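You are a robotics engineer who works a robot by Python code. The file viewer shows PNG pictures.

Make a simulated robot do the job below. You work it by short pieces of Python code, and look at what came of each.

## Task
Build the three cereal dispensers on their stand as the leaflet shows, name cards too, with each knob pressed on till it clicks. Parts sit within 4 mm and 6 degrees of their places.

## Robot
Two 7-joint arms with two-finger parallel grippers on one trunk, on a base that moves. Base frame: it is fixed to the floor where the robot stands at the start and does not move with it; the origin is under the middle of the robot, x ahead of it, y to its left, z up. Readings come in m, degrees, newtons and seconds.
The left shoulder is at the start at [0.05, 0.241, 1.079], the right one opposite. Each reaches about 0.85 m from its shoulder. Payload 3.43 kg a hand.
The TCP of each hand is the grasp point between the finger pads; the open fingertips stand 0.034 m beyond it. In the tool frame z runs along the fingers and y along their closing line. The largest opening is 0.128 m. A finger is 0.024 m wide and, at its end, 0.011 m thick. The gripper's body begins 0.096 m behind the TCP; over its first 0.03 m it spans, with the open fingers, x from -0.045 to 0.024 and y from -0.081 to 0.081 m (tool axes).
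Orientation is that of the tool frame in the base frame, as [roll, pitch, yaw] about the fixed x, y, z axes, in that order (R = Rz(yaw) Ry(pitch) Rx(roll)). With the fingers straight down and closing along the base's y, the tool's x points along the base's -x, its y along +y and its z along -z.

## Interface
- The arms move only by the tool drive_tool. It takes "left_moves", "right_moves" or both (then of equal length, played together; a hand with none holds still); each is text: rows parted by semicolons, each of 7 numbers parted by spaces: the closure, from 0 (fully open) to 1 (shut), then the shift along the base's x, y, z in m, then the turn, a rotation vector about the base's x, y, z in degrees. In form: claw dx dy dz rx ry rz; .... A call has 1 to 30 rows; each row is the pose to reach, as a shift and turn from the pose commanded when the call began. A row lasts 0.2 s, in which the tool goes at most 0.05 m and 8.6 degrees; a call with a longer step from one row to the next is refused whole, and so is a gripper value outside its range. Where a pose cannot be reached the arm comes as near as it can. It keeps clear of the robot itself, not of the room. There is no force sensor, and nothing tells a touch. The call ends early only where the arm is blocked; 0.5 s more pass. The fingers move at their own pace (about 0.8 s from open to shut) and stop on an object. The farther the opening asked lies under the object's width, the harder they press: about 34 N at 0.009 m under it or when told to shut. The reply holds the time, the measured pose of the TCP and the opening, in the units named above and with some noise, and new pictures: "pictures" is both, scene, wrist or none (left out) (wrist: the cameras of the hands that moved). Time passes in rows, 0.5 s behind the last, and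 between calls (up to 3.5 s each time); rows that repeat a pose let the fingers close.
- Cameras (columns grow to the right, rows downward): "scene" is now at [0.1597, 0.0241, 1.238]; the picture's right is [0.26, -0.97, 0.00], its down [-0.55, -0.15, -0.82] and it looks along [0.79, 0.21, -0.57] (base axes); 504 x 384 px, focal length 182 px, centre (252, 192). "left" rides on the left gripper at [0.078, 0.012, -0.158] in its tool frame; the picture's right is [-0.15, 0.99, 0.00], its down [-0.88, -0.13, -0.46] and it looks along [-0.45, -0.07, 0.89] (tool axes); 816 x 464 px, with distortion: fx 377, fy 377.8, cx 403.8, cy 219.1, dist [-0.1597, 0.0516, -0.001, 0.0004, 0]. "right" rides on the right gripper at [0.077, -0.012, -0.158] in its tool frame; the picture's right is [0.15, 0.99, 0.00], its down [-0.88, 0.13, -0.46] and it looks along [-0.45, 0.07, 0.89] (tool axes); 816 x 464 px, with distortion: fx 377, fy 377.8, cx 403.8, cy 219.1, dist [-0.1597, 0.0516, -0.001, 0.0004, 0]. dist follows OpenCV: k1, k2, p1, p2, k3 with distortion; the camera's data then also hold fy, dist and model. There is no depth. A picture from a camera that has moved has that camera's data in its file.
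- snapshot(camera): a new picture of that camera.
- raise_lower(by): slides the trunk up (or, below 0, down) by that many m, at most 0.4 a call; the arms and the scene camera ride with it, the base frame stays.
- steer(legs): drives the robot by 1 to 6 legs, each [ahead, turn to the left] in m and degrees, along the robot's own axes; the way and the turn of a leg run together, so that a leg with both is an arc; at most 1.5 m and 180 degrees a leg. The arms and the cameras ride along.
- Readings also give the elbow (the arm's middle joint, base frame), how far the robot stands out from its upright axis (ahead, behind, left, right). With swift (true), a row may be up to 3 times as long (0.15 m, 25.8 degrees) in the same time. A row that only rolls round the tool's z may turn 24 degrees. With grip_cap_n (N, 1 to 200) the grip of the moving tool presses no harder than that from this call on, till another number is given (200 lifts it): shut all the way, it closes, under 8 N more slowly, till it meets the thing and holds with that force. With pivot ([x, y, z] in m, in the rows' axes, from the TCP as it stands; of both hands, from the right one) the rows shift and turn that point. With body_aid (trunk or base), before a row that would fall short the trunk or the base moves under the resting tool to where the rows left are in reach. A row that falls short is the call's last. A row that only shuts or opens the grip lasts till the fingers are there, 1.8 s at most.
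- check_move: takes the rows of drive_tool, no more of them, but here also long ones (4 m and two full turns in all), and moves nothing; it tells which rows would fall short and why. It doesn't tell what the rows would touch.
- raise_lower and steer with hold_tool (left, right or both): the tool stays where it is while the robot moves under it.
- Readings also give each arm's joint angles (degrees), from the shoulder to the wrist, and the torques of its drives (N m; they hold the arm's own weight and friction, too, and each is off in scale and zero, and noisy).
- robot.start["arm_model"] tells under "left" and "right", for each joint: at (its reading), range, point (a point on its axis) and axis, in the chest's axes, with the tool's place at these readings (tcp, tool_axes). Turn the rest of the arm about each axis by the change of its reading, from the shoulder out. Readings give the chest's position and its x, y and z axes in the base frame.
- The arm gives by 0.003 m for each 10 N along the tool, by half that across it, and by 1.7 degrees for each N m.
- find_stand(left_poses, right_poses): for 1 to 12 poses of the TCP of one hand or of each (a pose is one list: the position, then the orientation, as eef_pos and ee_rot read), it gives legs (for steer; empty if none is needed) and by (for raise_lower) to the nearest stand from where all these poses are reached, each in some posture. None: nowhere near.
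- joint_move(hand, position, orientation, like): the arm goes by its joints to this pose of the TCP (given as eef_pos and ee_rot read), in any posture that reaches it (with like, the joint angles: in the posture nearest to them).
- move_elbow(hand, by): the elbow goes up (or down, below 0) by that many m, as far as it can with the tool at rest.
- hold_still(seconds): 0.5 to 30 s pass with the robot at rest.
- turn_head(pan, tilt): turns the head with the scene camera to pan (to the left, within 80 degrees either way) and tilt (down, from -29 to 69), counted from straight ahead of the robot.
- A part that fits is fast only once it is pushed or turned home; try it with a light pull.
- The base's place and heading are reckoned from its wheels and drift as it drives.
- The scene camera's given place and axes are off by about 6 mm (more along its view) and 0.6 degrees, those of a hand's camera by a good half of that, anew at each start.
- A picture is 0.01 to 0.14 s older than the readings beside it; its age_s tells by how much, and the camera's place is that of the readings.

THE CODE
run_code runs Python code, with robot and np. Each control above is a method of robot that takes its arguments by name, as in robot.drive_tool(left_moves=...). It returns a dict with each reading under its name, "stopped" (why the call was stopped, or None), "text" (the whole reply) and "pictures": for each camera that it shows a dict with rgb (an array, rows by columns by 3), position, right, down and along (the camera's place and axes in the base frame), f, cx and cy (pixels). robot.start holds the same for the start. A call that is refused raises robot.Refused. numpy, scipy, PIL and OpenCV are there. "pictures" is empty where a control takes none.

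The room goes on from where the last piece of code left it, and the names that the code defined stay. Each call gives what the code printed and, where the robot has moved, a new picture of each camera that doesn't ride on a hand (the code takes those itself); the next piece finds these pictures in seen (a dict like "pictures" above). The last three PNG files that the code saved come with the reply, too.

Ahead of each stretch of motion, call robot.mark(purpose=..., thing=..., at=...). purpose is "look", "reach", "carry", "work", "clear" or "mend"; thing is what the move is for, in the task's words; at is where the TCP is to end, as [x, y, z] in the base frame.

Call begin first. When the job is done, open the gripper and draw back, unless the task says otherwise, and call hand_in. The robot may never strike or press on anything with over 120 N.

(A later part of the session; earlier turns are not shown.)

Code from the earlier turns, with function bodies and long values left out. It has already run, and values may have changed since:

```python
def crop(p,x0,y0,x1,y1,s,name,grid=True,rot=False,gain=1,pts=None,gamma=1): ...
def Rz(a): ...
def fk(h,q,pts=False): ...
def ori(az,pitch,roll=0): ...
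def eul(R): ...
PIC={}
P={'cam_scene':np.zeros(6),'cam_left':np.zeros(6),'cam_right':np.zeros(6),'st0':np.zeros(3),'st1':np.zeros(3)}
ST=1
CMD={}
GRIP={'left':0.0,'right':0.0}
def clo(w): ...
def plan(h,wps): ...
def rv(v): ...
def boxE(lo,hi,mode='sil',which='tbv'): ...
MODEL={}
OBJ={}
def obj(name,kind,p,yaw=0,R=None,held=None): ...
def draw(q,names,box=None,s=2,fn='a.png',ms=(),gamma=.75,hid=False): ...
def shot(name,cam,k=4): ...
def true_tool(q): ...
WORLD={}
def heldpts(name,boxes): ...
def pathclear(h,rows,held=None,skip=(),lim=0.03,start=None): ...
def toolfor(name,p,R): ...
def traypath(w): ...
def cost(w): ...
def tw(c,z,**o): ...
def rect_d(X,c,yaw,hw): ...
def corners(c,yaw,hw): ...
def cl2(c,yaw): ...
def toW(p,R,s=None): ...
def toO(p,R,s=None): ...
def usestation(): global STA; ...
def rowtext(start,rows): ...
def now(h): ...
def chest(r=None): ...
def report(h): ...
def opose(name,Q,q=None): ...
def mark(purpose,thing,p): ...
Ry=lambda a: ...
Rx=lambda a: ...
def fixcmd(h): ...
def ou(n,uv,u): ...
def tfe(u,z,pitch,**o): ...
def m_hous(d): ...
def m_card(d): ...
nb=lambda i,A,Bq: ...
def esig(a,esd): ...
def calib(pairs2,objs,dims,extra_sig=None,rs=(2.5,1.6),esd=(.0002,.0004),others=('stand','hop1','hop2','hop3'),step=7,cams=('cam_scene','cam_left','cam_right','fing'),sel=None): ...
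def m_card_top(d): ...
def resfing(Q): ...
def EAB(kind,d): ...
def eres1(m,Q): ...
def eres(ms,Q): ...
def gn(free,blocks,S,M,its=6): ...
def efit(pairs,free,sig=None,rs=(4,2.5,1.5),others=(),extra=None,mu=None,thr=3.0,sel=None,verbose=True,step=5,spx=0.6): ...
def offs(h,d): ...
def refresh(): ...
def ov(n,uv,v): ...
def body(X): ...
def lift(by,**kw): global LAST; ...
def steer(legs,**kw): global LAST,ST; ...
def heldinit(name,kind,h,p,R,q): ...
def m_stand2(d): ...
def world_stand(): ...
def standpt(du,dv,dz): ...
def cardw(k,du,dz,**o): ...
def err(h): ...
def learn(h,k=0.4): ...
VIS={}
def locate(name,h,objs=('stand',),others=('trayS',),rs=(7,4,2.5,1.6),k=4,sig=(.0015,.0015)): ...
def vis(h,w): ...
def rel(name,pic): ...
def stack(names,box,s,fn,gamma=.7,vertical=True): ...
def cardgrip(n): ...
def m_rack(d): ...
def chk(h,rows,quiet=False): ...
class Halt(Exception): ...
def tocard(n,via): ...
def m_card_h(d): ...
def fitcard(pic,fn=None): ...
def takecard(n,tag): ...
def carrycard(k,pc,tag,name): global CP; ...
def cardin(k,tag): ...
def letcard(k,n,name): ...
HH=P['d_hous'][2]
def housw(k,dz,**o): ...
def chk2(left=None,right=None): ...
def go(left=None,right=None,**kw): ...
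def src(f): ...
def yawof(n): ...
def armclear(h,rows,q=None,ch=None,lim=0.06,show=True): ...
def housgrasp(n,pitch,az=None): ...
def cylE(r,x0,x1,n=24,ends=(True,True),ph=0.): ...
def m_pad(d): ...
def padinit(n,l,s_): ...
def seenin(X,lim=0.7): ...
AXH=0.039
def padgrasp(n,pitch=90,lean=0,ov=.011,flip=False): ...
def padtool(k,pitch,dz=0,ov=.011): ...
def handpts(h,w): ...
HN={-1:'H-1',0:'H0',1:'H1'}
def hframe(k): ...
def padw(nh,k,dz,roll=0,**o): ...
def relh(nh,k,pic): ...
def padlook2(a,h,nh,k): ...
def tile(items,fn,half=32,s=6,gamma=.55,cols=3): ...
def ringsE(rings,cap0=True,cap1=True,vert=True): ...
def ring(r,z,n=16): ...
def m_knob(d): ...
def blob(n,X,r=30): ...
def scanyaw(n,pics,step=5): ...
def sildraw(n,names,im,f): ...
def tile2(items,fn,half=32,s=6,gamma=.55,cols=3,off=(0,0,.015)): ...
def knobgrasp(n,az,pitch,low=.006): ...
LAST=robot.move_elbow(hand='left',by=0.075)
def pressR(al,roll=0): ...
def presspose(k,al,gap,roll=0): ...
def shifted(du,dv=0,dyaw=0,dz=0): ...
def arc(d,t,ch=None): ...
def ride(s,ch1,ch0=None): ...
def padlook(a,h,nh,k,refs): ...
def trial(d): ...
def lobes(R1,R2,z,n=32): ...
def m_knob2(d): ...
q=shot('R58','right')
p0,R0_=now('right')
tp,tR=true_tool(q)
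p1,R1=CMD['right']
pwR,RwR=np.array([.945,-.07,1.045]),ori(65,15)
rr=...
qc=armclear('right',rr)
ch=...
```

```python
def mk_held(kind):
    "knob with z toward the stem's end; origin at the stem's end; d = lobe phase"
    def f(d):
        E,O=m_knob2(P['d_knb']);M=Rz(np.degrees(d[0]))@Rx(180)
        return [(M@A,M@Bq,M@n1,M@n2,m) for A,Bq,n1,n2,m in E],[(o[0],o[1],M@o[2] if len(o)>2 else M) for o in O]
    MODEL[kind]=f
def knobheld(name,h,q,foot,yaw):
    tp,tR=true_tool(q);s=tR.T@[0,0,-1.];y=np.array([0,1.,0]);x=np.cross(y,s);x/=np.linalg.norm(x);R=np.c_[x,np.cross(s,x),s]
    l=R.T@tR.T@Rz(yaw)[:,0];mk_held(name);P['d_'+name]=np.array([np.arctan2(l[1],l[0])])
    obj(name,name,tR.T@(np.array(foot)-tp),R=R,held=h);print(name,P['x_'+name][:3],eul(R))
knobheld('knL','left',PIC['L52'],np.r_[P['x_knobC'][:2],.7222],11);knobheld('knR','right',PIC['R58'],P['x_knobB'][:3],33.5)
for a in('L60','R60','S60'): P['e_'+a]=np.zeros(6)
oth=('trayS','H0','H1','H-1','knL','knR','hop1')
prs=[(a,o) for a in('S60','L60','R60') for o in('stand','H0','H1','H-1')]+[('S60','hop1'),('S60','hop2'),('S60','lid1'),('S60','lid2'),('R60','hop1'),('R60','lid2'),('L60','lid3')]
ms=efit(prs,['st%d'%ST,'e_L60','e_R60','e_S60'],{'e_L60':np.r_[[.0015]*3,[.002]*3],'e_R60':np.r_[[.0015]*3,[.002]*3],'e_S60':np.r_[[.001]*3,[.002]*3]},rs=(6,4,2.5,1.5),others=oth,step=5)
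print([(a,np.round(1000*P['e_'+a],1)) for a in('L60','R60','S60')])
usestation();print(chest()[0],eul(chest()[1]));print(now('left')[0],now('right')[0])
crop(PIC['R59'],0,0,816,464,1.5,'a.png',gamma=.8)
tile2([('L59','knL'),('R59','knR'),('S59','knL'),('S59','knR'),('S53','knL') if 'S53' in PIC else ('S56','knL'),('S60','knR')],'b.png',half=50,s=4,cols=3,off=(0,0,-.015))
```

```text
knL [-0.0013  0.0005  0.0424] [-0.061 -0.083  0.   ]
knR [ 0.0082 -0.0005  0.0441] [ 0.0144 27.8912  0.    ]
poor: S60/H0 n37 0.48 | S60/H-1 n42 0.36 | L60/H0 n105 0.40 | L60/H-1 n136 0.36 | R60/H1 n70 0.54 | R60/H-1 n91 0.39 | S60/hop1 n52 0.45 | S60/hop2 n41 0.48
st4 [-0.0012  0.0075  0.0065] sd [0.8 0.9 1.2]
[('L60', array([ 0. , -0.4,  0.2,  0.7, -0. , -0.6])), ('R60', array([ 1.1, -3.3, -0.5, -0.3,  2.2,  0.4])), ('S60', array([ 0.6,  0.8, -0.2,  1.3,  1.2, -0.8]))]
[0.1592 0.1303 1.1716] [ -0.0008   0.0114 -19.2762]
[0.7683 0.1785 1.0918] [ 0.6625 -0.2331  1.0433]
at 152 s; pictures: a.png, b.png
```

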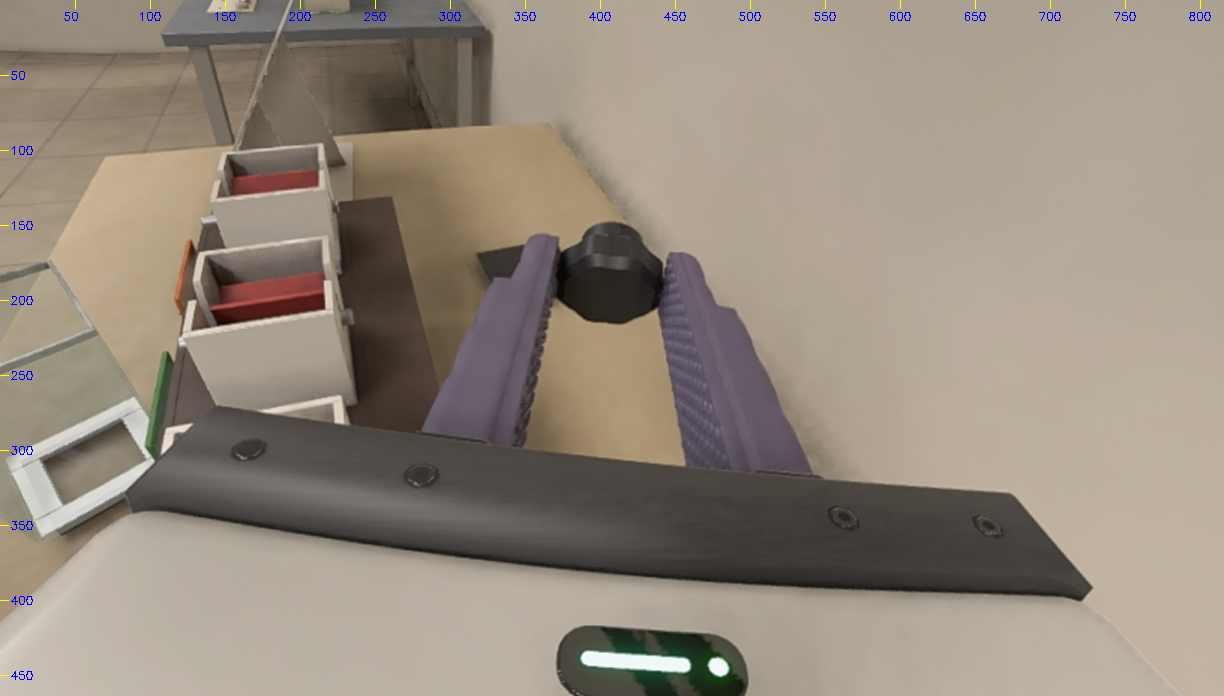

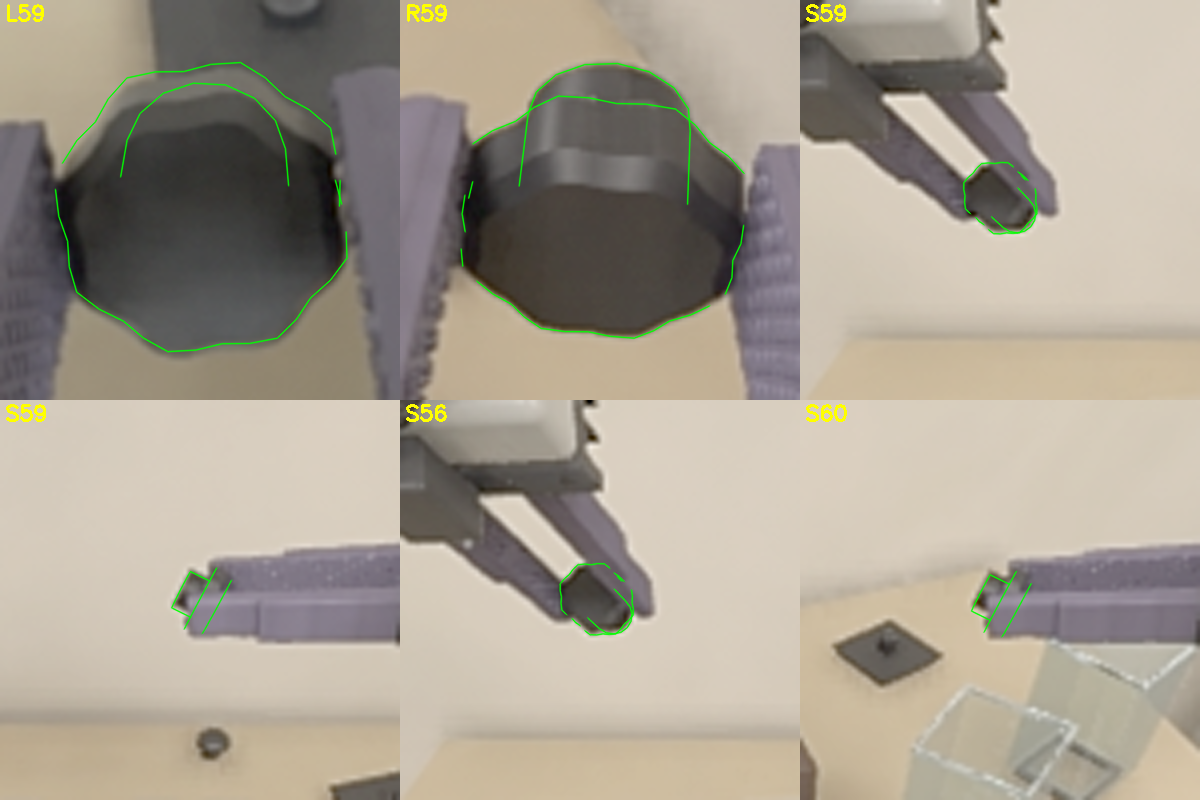

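```python
KH=np.r_[.002,.001,.001,.004,.002,.002]
ms=efit([('L59','knL'),('L53','knL')],['x_knL','d_knL'],{'x_knL':KH,'d_knL':np.array([.1])},rs=(4,3,2,1.5),step=2,thr=4)
ms=efit([('R59','knR')],['x_knR','d_knR'],{'x_knR':KH,'d_knR':np.array([.1])},rs=(2,1.5),step=2,thr=4)
def m_shaft(d):
    return cylE(d[0],-.058,-.0385,16,(True,False))+cylE(d[0],.0385,.042,16,(False,True)),[]
MODEL['shaft']=m_shaft;P['d_shaft']=np.array([.0051])
for k in(-1,0,1):
    p,R=hframe(k);obj('W%d'%k,'shaft',p+R@[0,0,AXH-HH],R=R)
tile2([('L60','W1'),('L60','W0'),('L60','W-1'),('L59','knL'),('R60','W-1'),('R60','W0')],'a.png',half=25,s=8,cols=3,off=(-.045,0,0),gamma=.9)
def knobw(nm,k,gap,roll=0,dv=0,dz=0,**o):
    x=P['x_W%d'%k];R=rv(x[3:]);return (*toolfor(nm,x[:3]+R@[-.058-gap,dv,dz],R@Rx(roll)@ori(0,0)),o)
we=knobw('knL',-1,.012,v=.012);print(we[0],eul(we[1]))
ll=plan('left',[(np.array([.715,.07,1.02]),ori(-8,27),{}),(we[0]+[-.012,.012,.025],ori(-2,5),dict(v=.035)),(we[0]+[-.012,0,.002],we[1],dict(v=.02)),we])
KP=((( -.02,-.02,-.026),(.02,.02,-.0135)),((-.012,-.012,-.0135),(.012,.012,0)))
print(len(ll));pathclear('left',ll,(heldpts('knL',KP),.0383));armclear('left',ll);print(chk2(left=ll+[(we[0]+[.035,0,0],we[1],GRIP['left'])]))
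```

```text
L59/knL n58 0.14 | L53/knL n58 0.14
x_knL [-0.002   0.0005  0.0423] rpy [-0.04 -0.09  0.  ] sd [0.2 0.1 0.3 4.  2.  2. ]
d_knL [0.4066] sd [8.8]
R59/knR n88 0.17
x_knR [ 0.0081 -0.0005  0.0445] rpy [ 0.04 27.91  0.  ] sd [0.2 0.1 0.4 3.6 1.9 2. ]
d_knR [1.1362] sd [15.5]
[ 0.7027 -0.0385  0.9228] [ -10.951   -89.7583 -168.7643]
10
clear: held-cardP 19mm@9, held-stand 20mm@9, fing-cardP 29mm@9, fing-stand 29mm@9
arm left ikerr 0.0 end q [  86.  -14. -136.   81.   21. -107.  -42.] elbow [0.536 0.161 1.135] | 
True
at 152 s; pictures: scene, a.png
```

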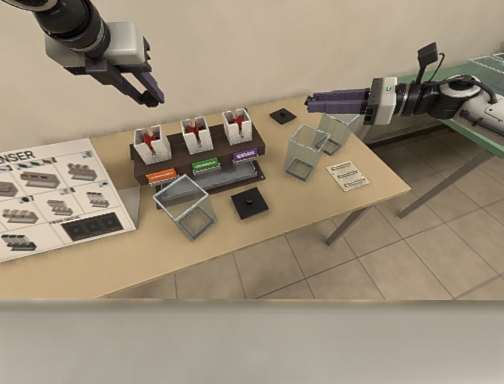

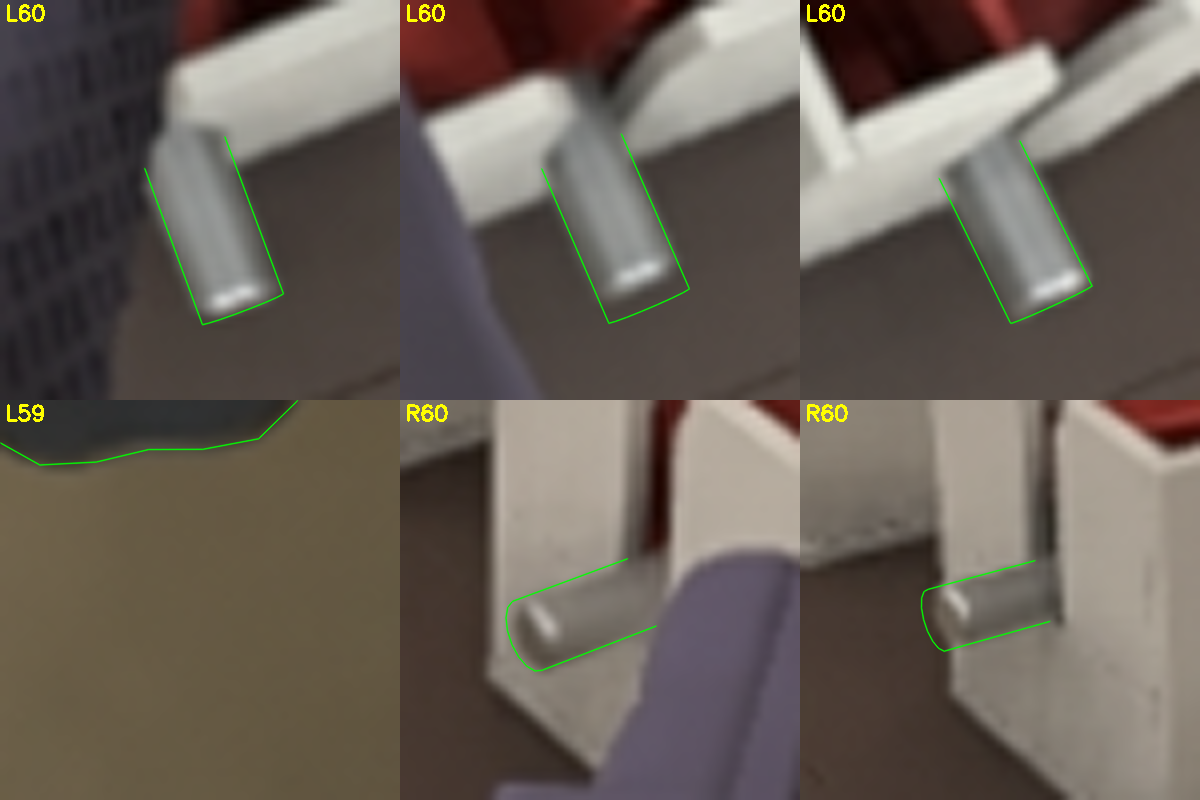

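```python
P['x_W0'][0]+=.0013
mark('carry','knob',knobw('knL',-1,0)[0])
go(left=ll)
def relk(nm,k,pic):
    p,R=opose(nm,P,PIC[pic]);x=P['x_W%d'%k];Rw=rv(x[3:]);a=Rw.T@R[:,2]
    return np.round(1000*(Rw.T@(p-x[:3])-[-.058,0,0]),1),'axis left/up deg',np.round(np.degrees(a[1:]),2)
oth=('trayS','H0','H1','H-1','knL','knR')
locate('L61','left',objs=('stand','H0','H1','H-1'),others=oth,rs=(7,4,2.5,1.5))
print(*relk('knL',-1,'L61'))
draw('L61',['knL','H-1','H0','W-1','stand'],(150,40,650,340),2.4,'a.png')
shot('R61','right');P['e_R61']=P['e_R60'].copy()
draw('R61',['W-1'],(230,100,430,230),6,'b.png')
```

```text
left at [ 0.6997 -0.0365  0.922 ] err mm [-3.   2.  -0.9] deg [-0.19 -0.12  0.48] w 0.0383 
   q [83.5, -12.0, -133.4, 81.2, 17.2, -109.1, -44.4] tq [14.77, -0.99, 3.34, 0.44, -0.93, -0.88, -0.1] elbow [0.544  0.1649 1.1226] chest z 1.1718 stopped: None
L61/stand n152 0.28 | L61/H0 n137 0.35 | L61/H1 n113 0.35 | L61/H-1 n147 0.27
vis offset mm [1.1 0.2 2.8] [ 0.03 -0.23 -0.03]
[-13.9   2.5   2.2] axis left/up deg [0.45 0.35]
at 154 s; pictures: scene, a.png, b.png
```

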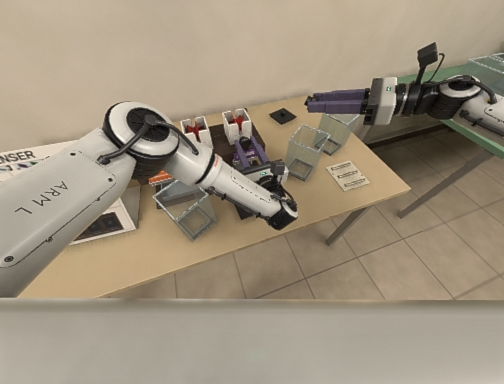

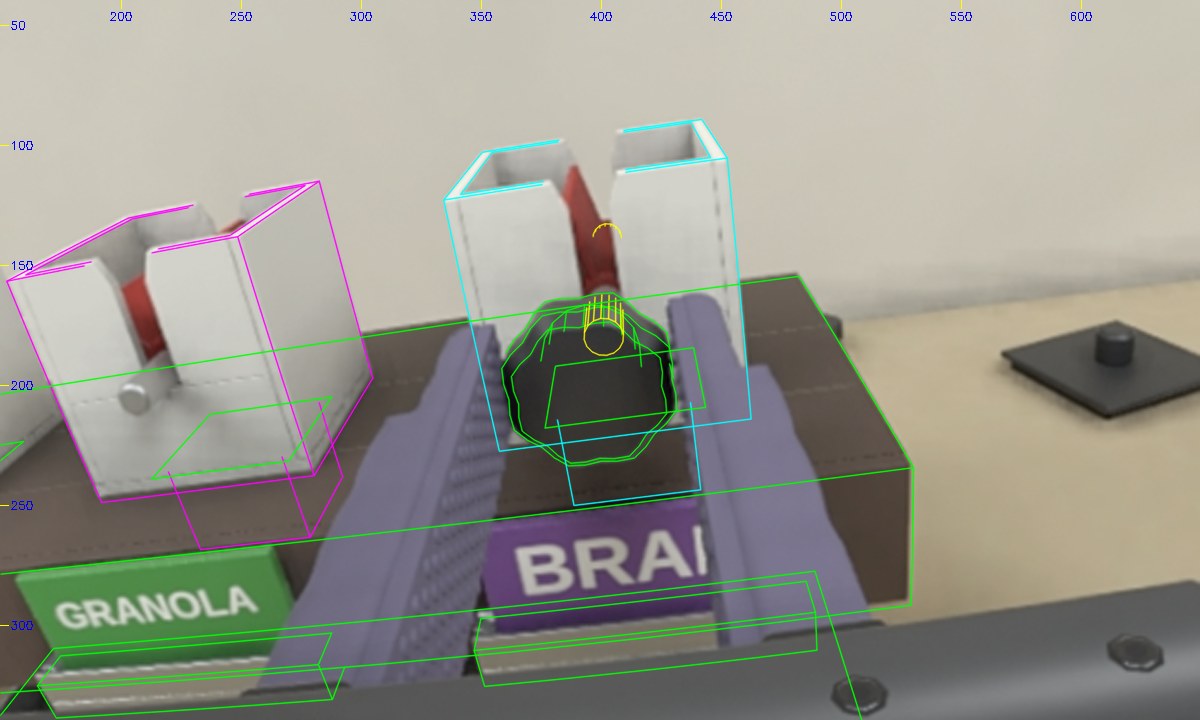

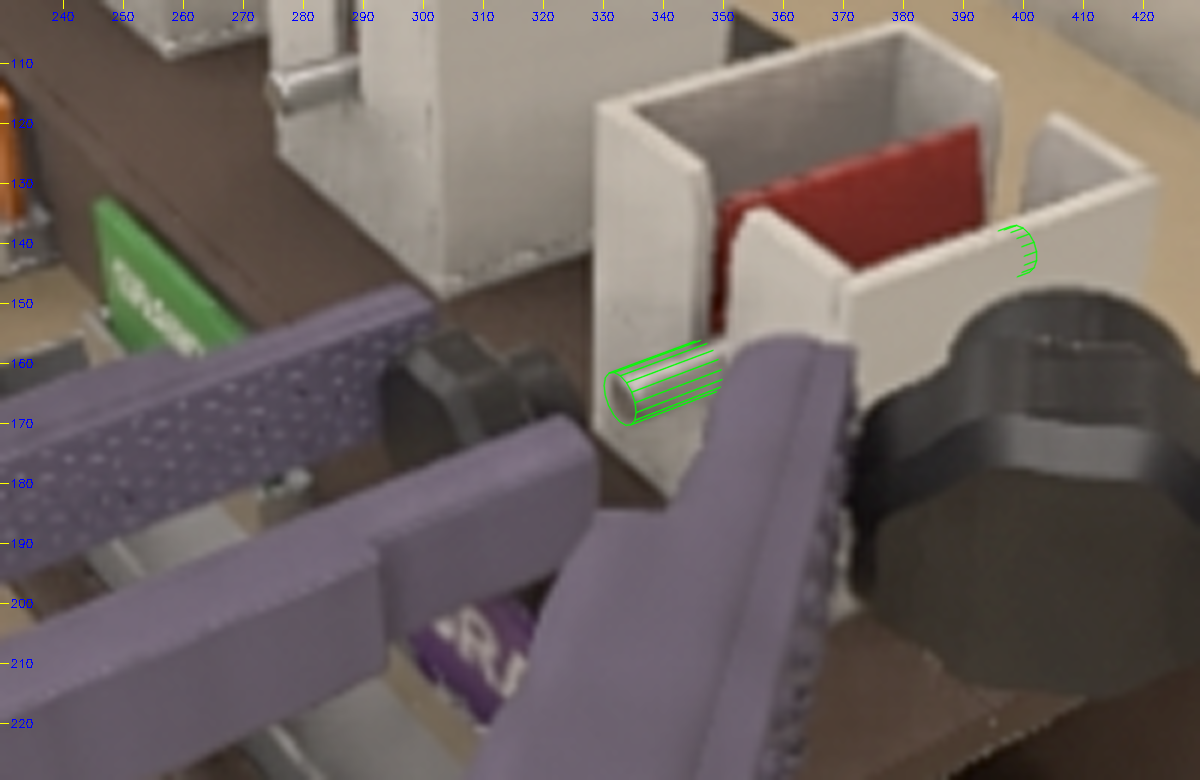

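```python
def cross(own,oth_,nm,k,box=(280,130,360,195)):
    p,R=opose(nm,P,PIC[own]);obj('kW',nm,p,R=R)
    e='e_'+oth_
    ms=efit([(oth_,o) for o in('H0','H1','H-1','stand')],[e],{e:np.r_[[.0007]*3,[.001]*3]},rs=(2,1.5),others=('H0','H1','H-1','knL','knR'),mu={e:P[e].copy()},step=3)
    tile2([(oth_,['kW','W%d'%k])],'b.png',half=40,s=12,cols=1,gamma=.6,off=(0,0,0))
cross('L61','R61','knL',-1)
```

```text
R61/H0 n162 0.32 | R61/H1 n122 0.37 | R61/H-1 n156 0.26 | R61/stand n192 0.19
at 154 s; pictures: b.png
```

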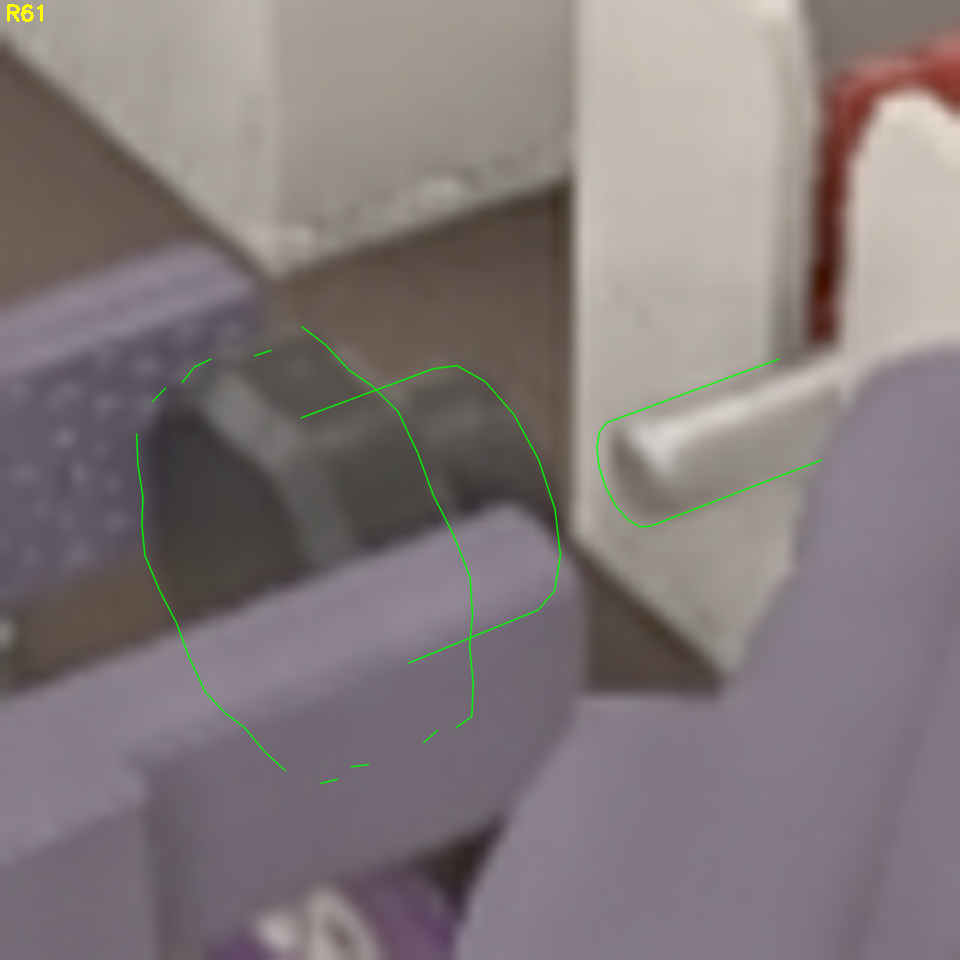

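```python
learn('left',.7)
mark('work','knob',knobw('knL',-1,-.018)[0])
go(left=plan('left',[vis('left',knobw('knL',-1,.007,n=1,b=0)),vis('left',knobw('knL',-1,.002,n=1))]))
def klook(a,h,nm,k,hs=False):
    refs=['stand']+[HN[j] for j in(-1,0,1) if not(hs and j==k)]
    locate(a,h,objs=refs,others=oth,rs=(4,2.5,1.5))
    if hs:
        ms=efit([(a,HN[k])],['x_'+HN[k]],{'x_'+HN[k]:np.r_[.002,.002,.001,.01,.03,.02]},rs=(4,2.5,1.5),others=(nm,),step=3)
    print('knob',*relk(nm,k,a),'tq',LAST[h+'_joint torques'])
klook('L62','left','knL',-1)
```

```text
left at [ 0.7102 -0.0382  0.9188] err mm [-1.5  0.4 -1.2] deg [-0.18 -0.23 -0.21] w 0.0383 
   q [82.2, -9.8, -131.7, 80.3, 13.5, -107.4, -46.5] tq [14.53, -1.63, 3.52, 0.58, -0.92, -0.97, -0.14] elbow [0.5483 0.1702 1.1144] chest z 1.1689 stopped: None
L62/stand n129 0.26 | L62/H-1 n111 0.39 | L62/H0 n160 0.45 | L62/H1 n108 0.66
vis offset mm [1.  0.9 2.9] [ 0.09 -0.06  0.01]
knob [-3.5  1.1 -1.1] axis left/up deg [-0.17  0.06] tq [14.53, -1.63, 3.52, 0.58, -0.92, -0.97, -0.14]
at 155 s; pictures: scene
```

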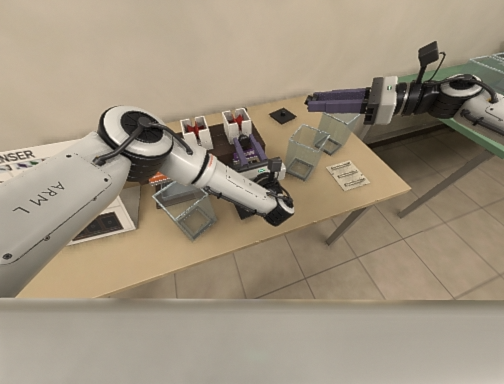

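```python
def m_housP(d):
    a,b,h,t,sw,sd=d;E0,O=m_hous([a,b,h,t,.02,.03]);I=np.eye(3)
    E=[e for e in E0 if min(e[0][2],e[1][2])>-h-1e-6 and not(abs(e[0][2]+h)<1e-6 and abs(e[1][2]+h)<1e-6)]
    E+=boxE((-a,-b,-h),(a,b,0),'sil','b')
    for sx in(-1,1):
        for sy in(-1,1):
            E.append((np.array([sx*a,sy*sw,-.009]),np.array([sx*a,sy*sw,-.031]),sx*I[0],-sy*I[1],'sil'))
            E.append((np.array([sx*(a-t),sy*sw,-.009]),np.array([sx*(a-t),sy*sw,-.016]),-sx*I[0],-sy*I[1],'sil'))
    O=[((-a,-b,-h),(a,b,-.015)),((-a,-b,-h),(a,-b+t,0)),((-a,b-t,-h),(a,b,0))]+[((x0,y0,-h),(x0+t,y1,0)) for x0 in(-a,a-t) for y0,y1 in((-b,-sw),(sw,b))]
    return E,O
MODEL['housP']=m_housP;P['d_housP']=np.array([.0378,.0377,.0761,.004,.0056,.042])
for n in HN.values(): OBJ[n]['kind']='housP'
shot('R62','right');P['e_R62']=P['e_R61'].copy()
pics=['R53','R55','L60','R60','L61','L62','R62'];es=['e_'+a for a in pics]
sg={e:np.r_[[.001]*3,[.0015]*3] for e in es};sg.update({'x_'+n:np.r_[.001,.001,.0002,.001,.001,.01] for n in HN.values()});sg['d_housP']=np.full(6,.0005)
ms=efit([(a,o) for a in pics for o in('stand','H0','H1','H-1')],es+['x_H0','x_H1','x_H-1','d_housP'],sg,rs=(2.5,1.8,1.3),others=oth+('padR',)*0,step=4,mu={e:P[e].copy() for e in es},thr=5)
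for k in(-1,0,1):
    p,R=hframe(k);obj('W%d'%k,'shaft',p+R@[.0013 if k==0 else 0.0003,0,AXH-HH],R=R)
print(*relk('knL',-1,'L62'),*relk('knL',-1,'L61'))
draw('L62',[],(150,60,550,300),3,'a.png',ms=ms)
cross('L62','R62','knL',-1)
```

```text
poor: L61/stand n160 0.74 | L61/H1 n154 0.48 | L62/H1 n145 0.48
x_H0 [0.8149 0.0958 0.9575] rpy [-0.04 -0.14  0.12] sd [0.1 0.1 0.1 0.6 0.6 1. ]
x_H1 [0.8146 0.2307 0.9575] rpy [ 0.02 -0.11 -0.08] sd [0.1 0.1 0.1 0.6 0.7 1. ]
x_H-1 [ 0.8152 -0.0383  0.9575] rpy [ 0.06 -0.1   0.23] sd [0.1 0.1 0.1 0.6 0.6 0.8]
d_housP [0.0378 0.0378 0.0747 0.004  0.0054 0.042 ] sd [0.  0.  0.1 0.  0.  0.5]
[-3.4  1.6 -0.3] axis left/up deg [-0.24  0.51] [-14.    2.2   2.3] axis left/up deg [0.5  0.47]
R62/H0 n164 0.27 | R62/H1 n127 0.24 | R62/H-1 n160 0.22 | R62/stand n197 0.22
at 155 s; pictures: a.png, b.png
```

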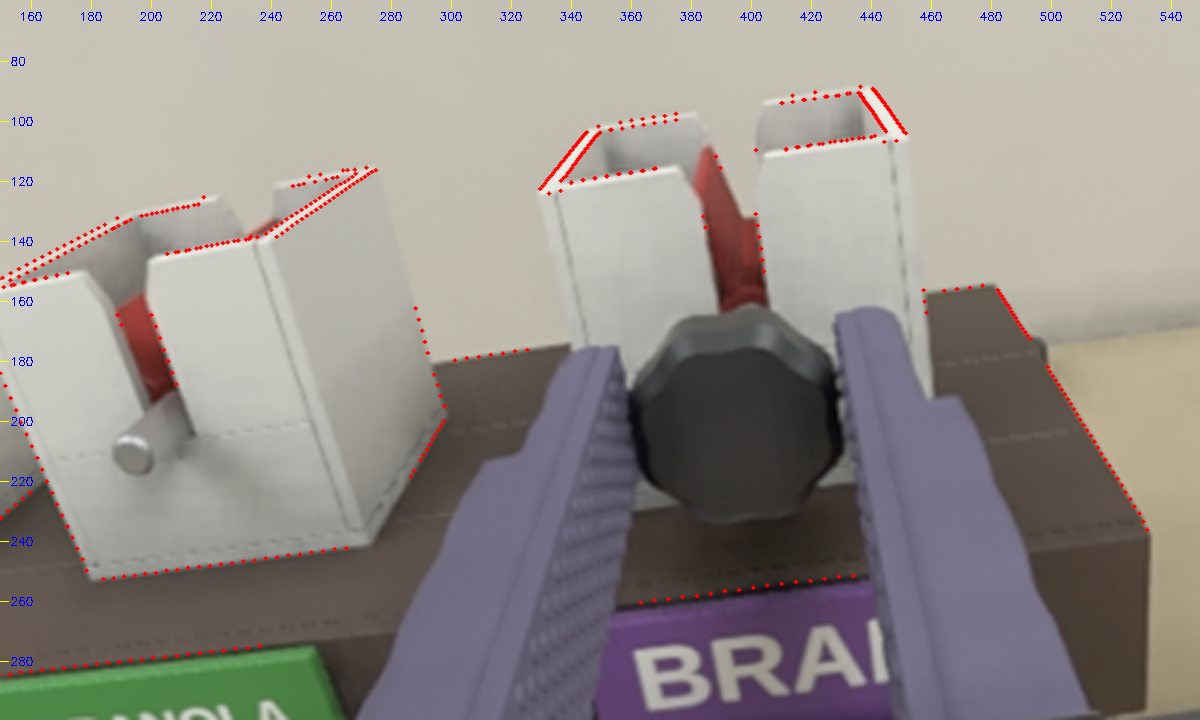

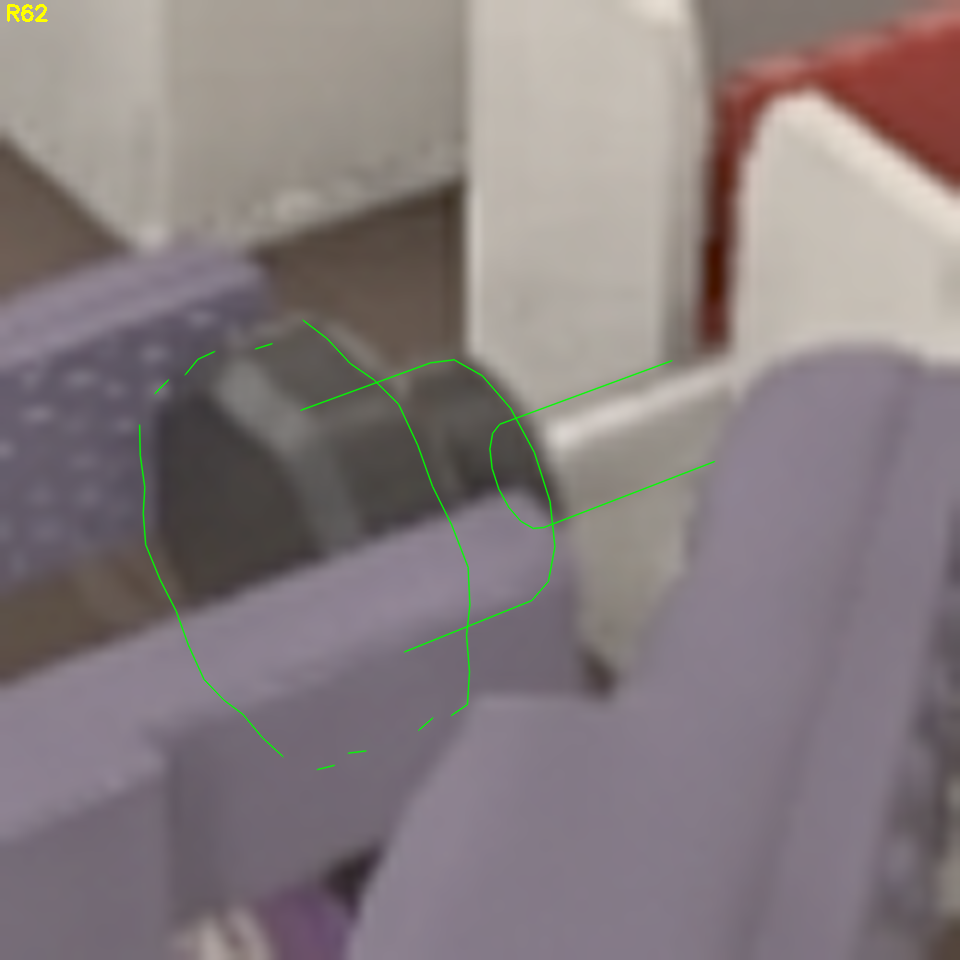

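```python
tile2([('L62','W0'),('R62','W0')],'c.png',half=20,s=10,cols=2,off=(-.05,0,0),gamma=1.)
def setvis(a,h):
    q=PIC[a];p,R=true_tool(q);e=P.pop('e_'+a);p0,R0_=true_tool(q);P['e_'+a]=e;VIS[h]=(p-p0,R@R0_.T)
setvis('L62','left');learn('left',.7)
def force(h,dt,q=None):
    q=np.array(LAST[h+'_joint angles']);c,A=chest();J=[]
    for i in range(7):
        d=np.zeros(7);d[i]=.1;J.append(A@(fk(h,q+d)[0]-fk(h,q-d)[0])/np.radians(.2))
    W=np.array([1,1,1,1.2,3,3,3.]);return np.round(np.linalg.lstsq(np.array(J)*W[:,None],np.array(dt)*W,rcond=None)[0],1)
tqk=np.array(LAST['left_joint torques'])
go(left=plan('left',[vis('left',knobw('knL',-1,.0015,n=1,b=0)),vis('left',knobw('knL',-1,-.006,n=2))]))
def klook(a,h,nm,k):
    refs=['stand']+[HN[j] for j in(-1,0,1) if j!=k]
    last=[x for x in PIC if PIC[x]['cam']==h and 'e_'+x in P][-1];e0=P['e_'+last].copy()
    q=shot(a,h);P['e_'+a]=e0.copy();e='e_'+a
    obj('Hx','housP',*hframe(k)[:1],R=hframe(k)[1])
    ms=efit([(a,o) for o in refs],[e],{e:np.r_[[.001]*3,[.001]*3]},rs=(4,2.5,1.5),others=oth,mu={e:e0},thr=5,step=4);setvis(a,h)
    ms=efit([(a,'Hx')],['x_Hx'],{'x_Hx':np.r_[.002,.002,.001,.01,.04,.02]},rs=(6,4,2.5,1.5),others=(nm,),step=3,thr=5,verbose=False)
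    print('vis',np.round(1000*VIS[h][0],1),'| housing top moved',np.round(1000*(P['x_Hx'][:3]-hframe(k)[0]),1),'rpy',np.round(eul(rv(P['x_Hx'][3:])),2),'n',len(ms[0]['ii']))
    print('knob',*relk(nm,k,a),'force',force(h,np.array(LAST[h+'_joint torques'])-tqk),'w',LAST[h+'_grip_width'])
klook('L63','left','knL',-1)
shot('R63','right');stack(['R62','R63'],(280,95,440,200),7,'b.png',gamma=.7)
```

```text
left at [ 0.7218 -0.0399  0.9212] err mm [ 2.3 -0.1  1.6] deg [-0.09 -0.03  0.21] w 0.0383 
   q [80.6, -8.1, -128.4, 78.7, 10.3, -106.2, -50.0] tq [15.16, -0.82, 3.73, 0.81, -0.9, -0.78, -0.21] elbow [0.5496 0.1821 1.1086] chest z 1.1687 stopped: None
L63/stand n141 0.16 | L63/H0 n216 0.19 | L63/H1 n133 0.48
vis [-0.1  1.2  1.9] | housing top moved [-0.7 -0.3 -0. ] rpy [0.09 0.23 0.31] n 251
knob [ 6.5 -0.3  1. ] axis left/up deg [0.26 0.13] force [ 1.6 -0.5 -0.3] w 0.0383
at 156 s; pictures: scene, c.png, t.png, b.png
```

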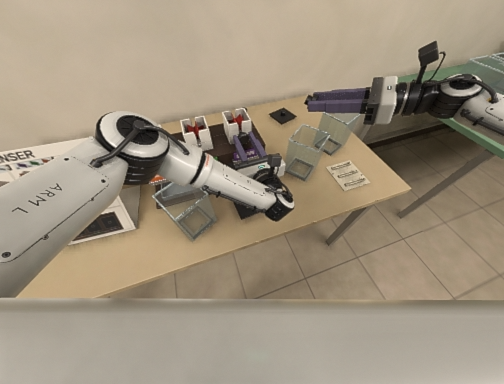

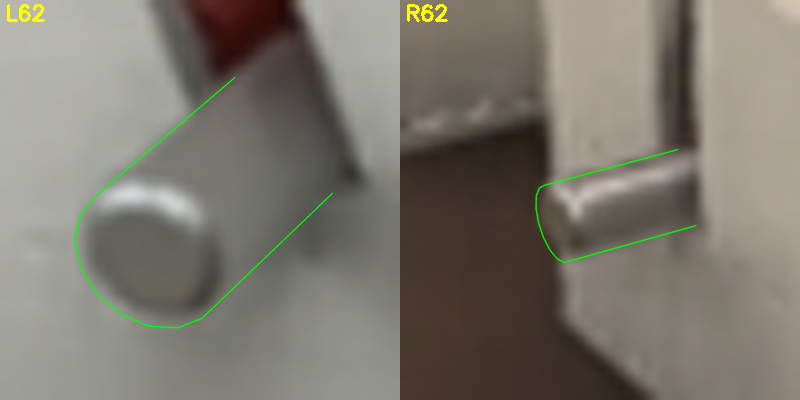

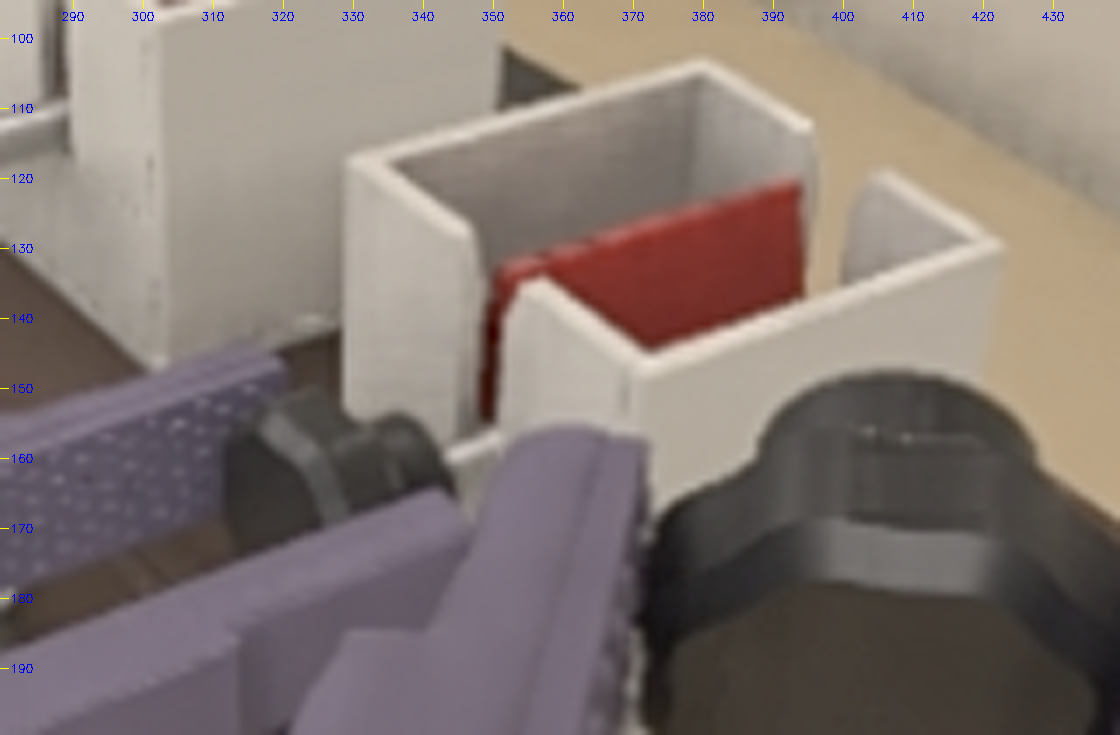

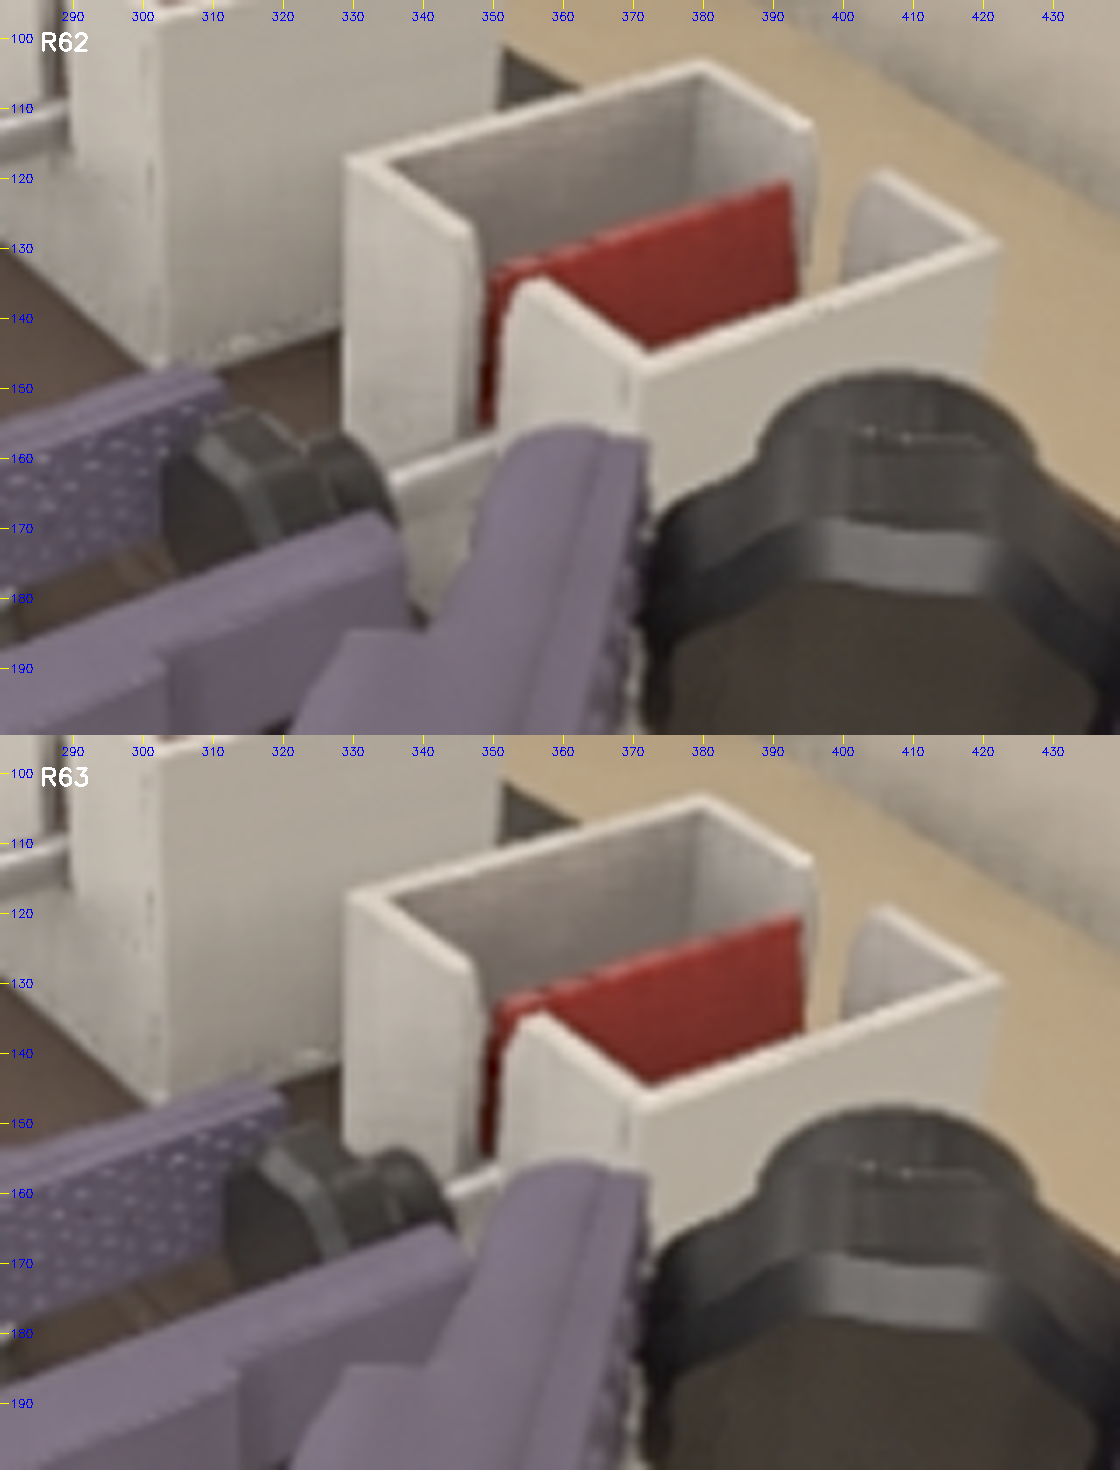

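```python
learn('left',.5)
go(left=plan('left',[vis('left',knobw('knL',-1,-.0135,dz=-.0003,n=2))]))
klook('L64','left','knL',-1)
shot('R64','right');stack(['R63','R64'],(280,95,440,200),6,'b.png',gamma=.7)
```

```text
left at [ 0.7272 -0.0381  0.9207] err mm [-1.6  1.3  0.7] deg [-0.05 -0.18  0.06] w 0.0383 
   q [80.7, -7.6, -128.5, 78.3, 10.0, -105.1, -50.0] tq [15.41, 0.11, 3.42, 0.12, -0.84, -0.95, -0.12] elbow [0.5497 0.1833 1.1076] chest z 1.1687 stopped: None
L64/stand n136 0.17 | L64/H0 n217 0.23 | L64/H1 n133 0.45
vis [0.5 0.4 2.1] | housing top moved [-0.3 -0.1 -0. ] rpy [0.03 0.21 0.41] n 256
knob [12.5  0.6  0.8] axis left/up deg [0.12 0.26] force [ 3.2  0.3 -0.2] w 0.0383
at 157 s; pictures: scene, t.png, b.png
```

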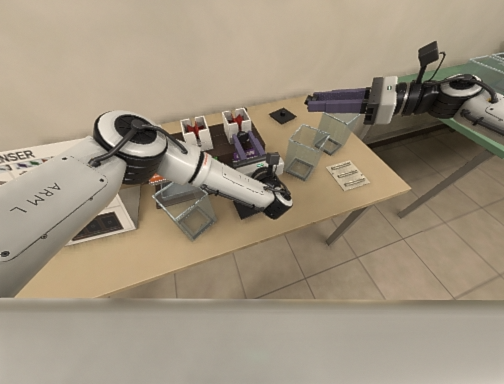

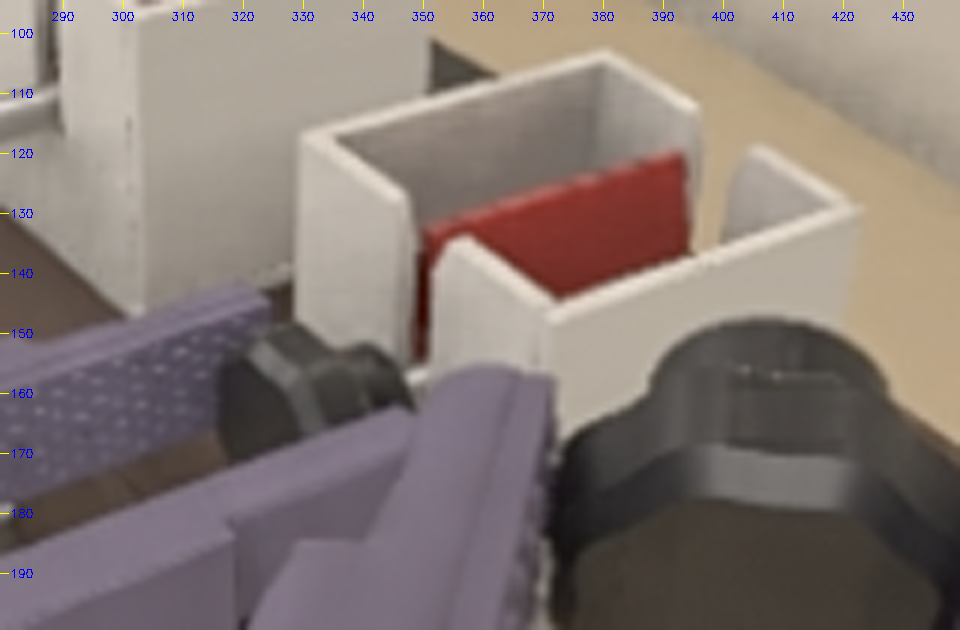

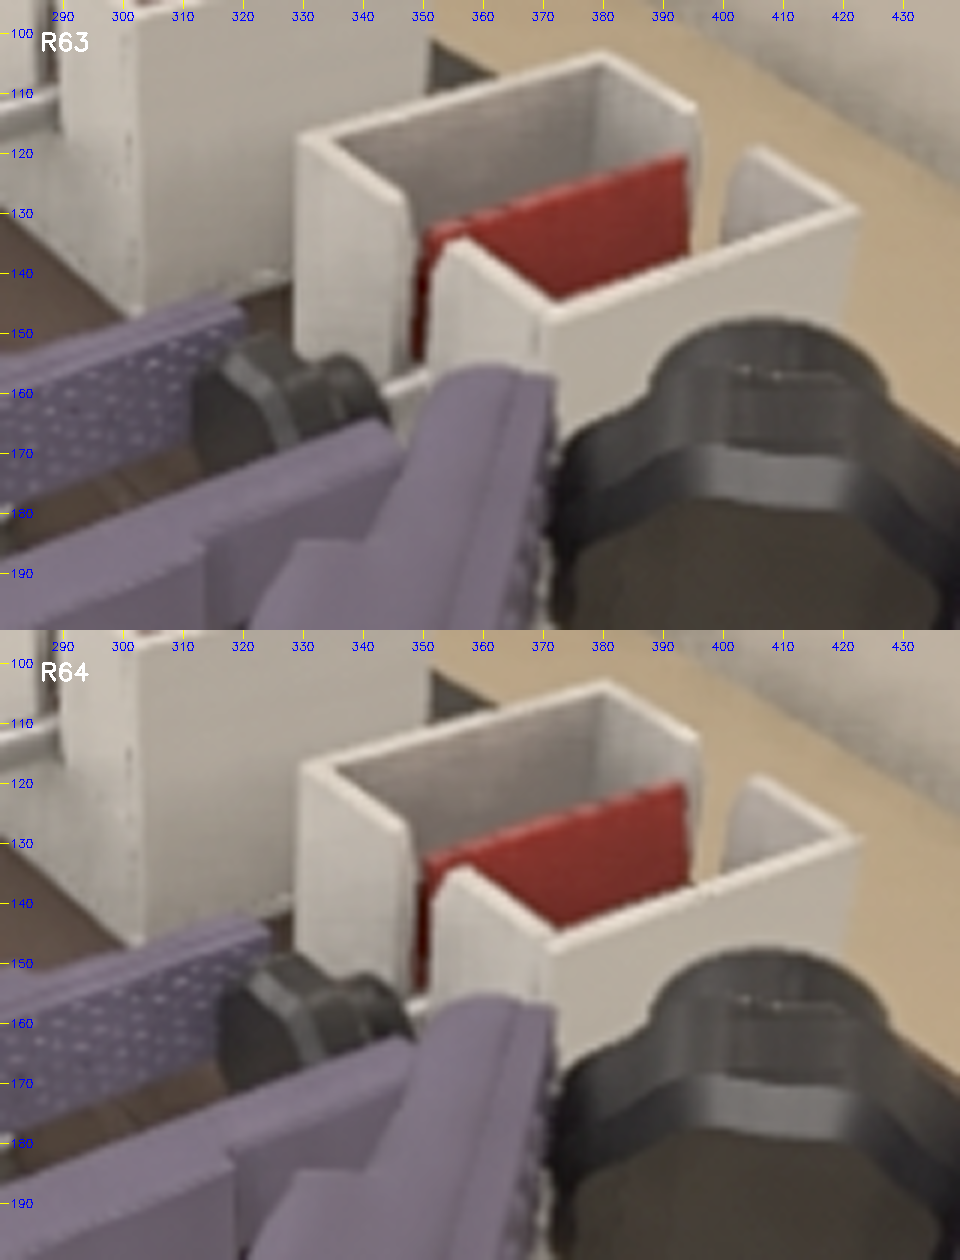

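```python
p0,R0=CMD['left']
go(left=plan('left',[(p0+[.0045,-.0004,-.0004],R0,dict(n=2))]))
klook('L65','left','knL',-1)
shot('R65','right');stack(['R64','R65'],(280,95,440,200),6,'b.png',gamma=.7)
stack(['L64','L65'],(310,70,490,250),3.4,'a.png',gamma=.8,vertical=False)
```

```text
left at [ 0.7271 -0.0388  0.9212] err mm [-6.3  1.   1.7] deg [-0.1  -0.05  0.01] w 0.0383 
   q [80.7, -7.6, -128.5, 78.0, 10.1, -104.8, -50.2] tq [15.66, 1.16, 3.06, -2.1, -1.05, -0.06, -0.14] elbow [0.5497 0.1833 1.1076] chest z 1.17 stopped: None
L65/stand n131 0.16 | L65/H0 n216 0.19 | L65/H1 n131 0.42
vis [1.  0.7 1.9] | housing top moved [ 0.  -0.3  0.3] rpy [0.15 0.51 0.4 ] n 260
knob [12.8  0.2  1. ] axis left/up deg [0.08 0.19] force [10.9 -3.1 -2.4] w 0.0383
at 157 s; pictures: scene, b.png, t.png, a.png
```

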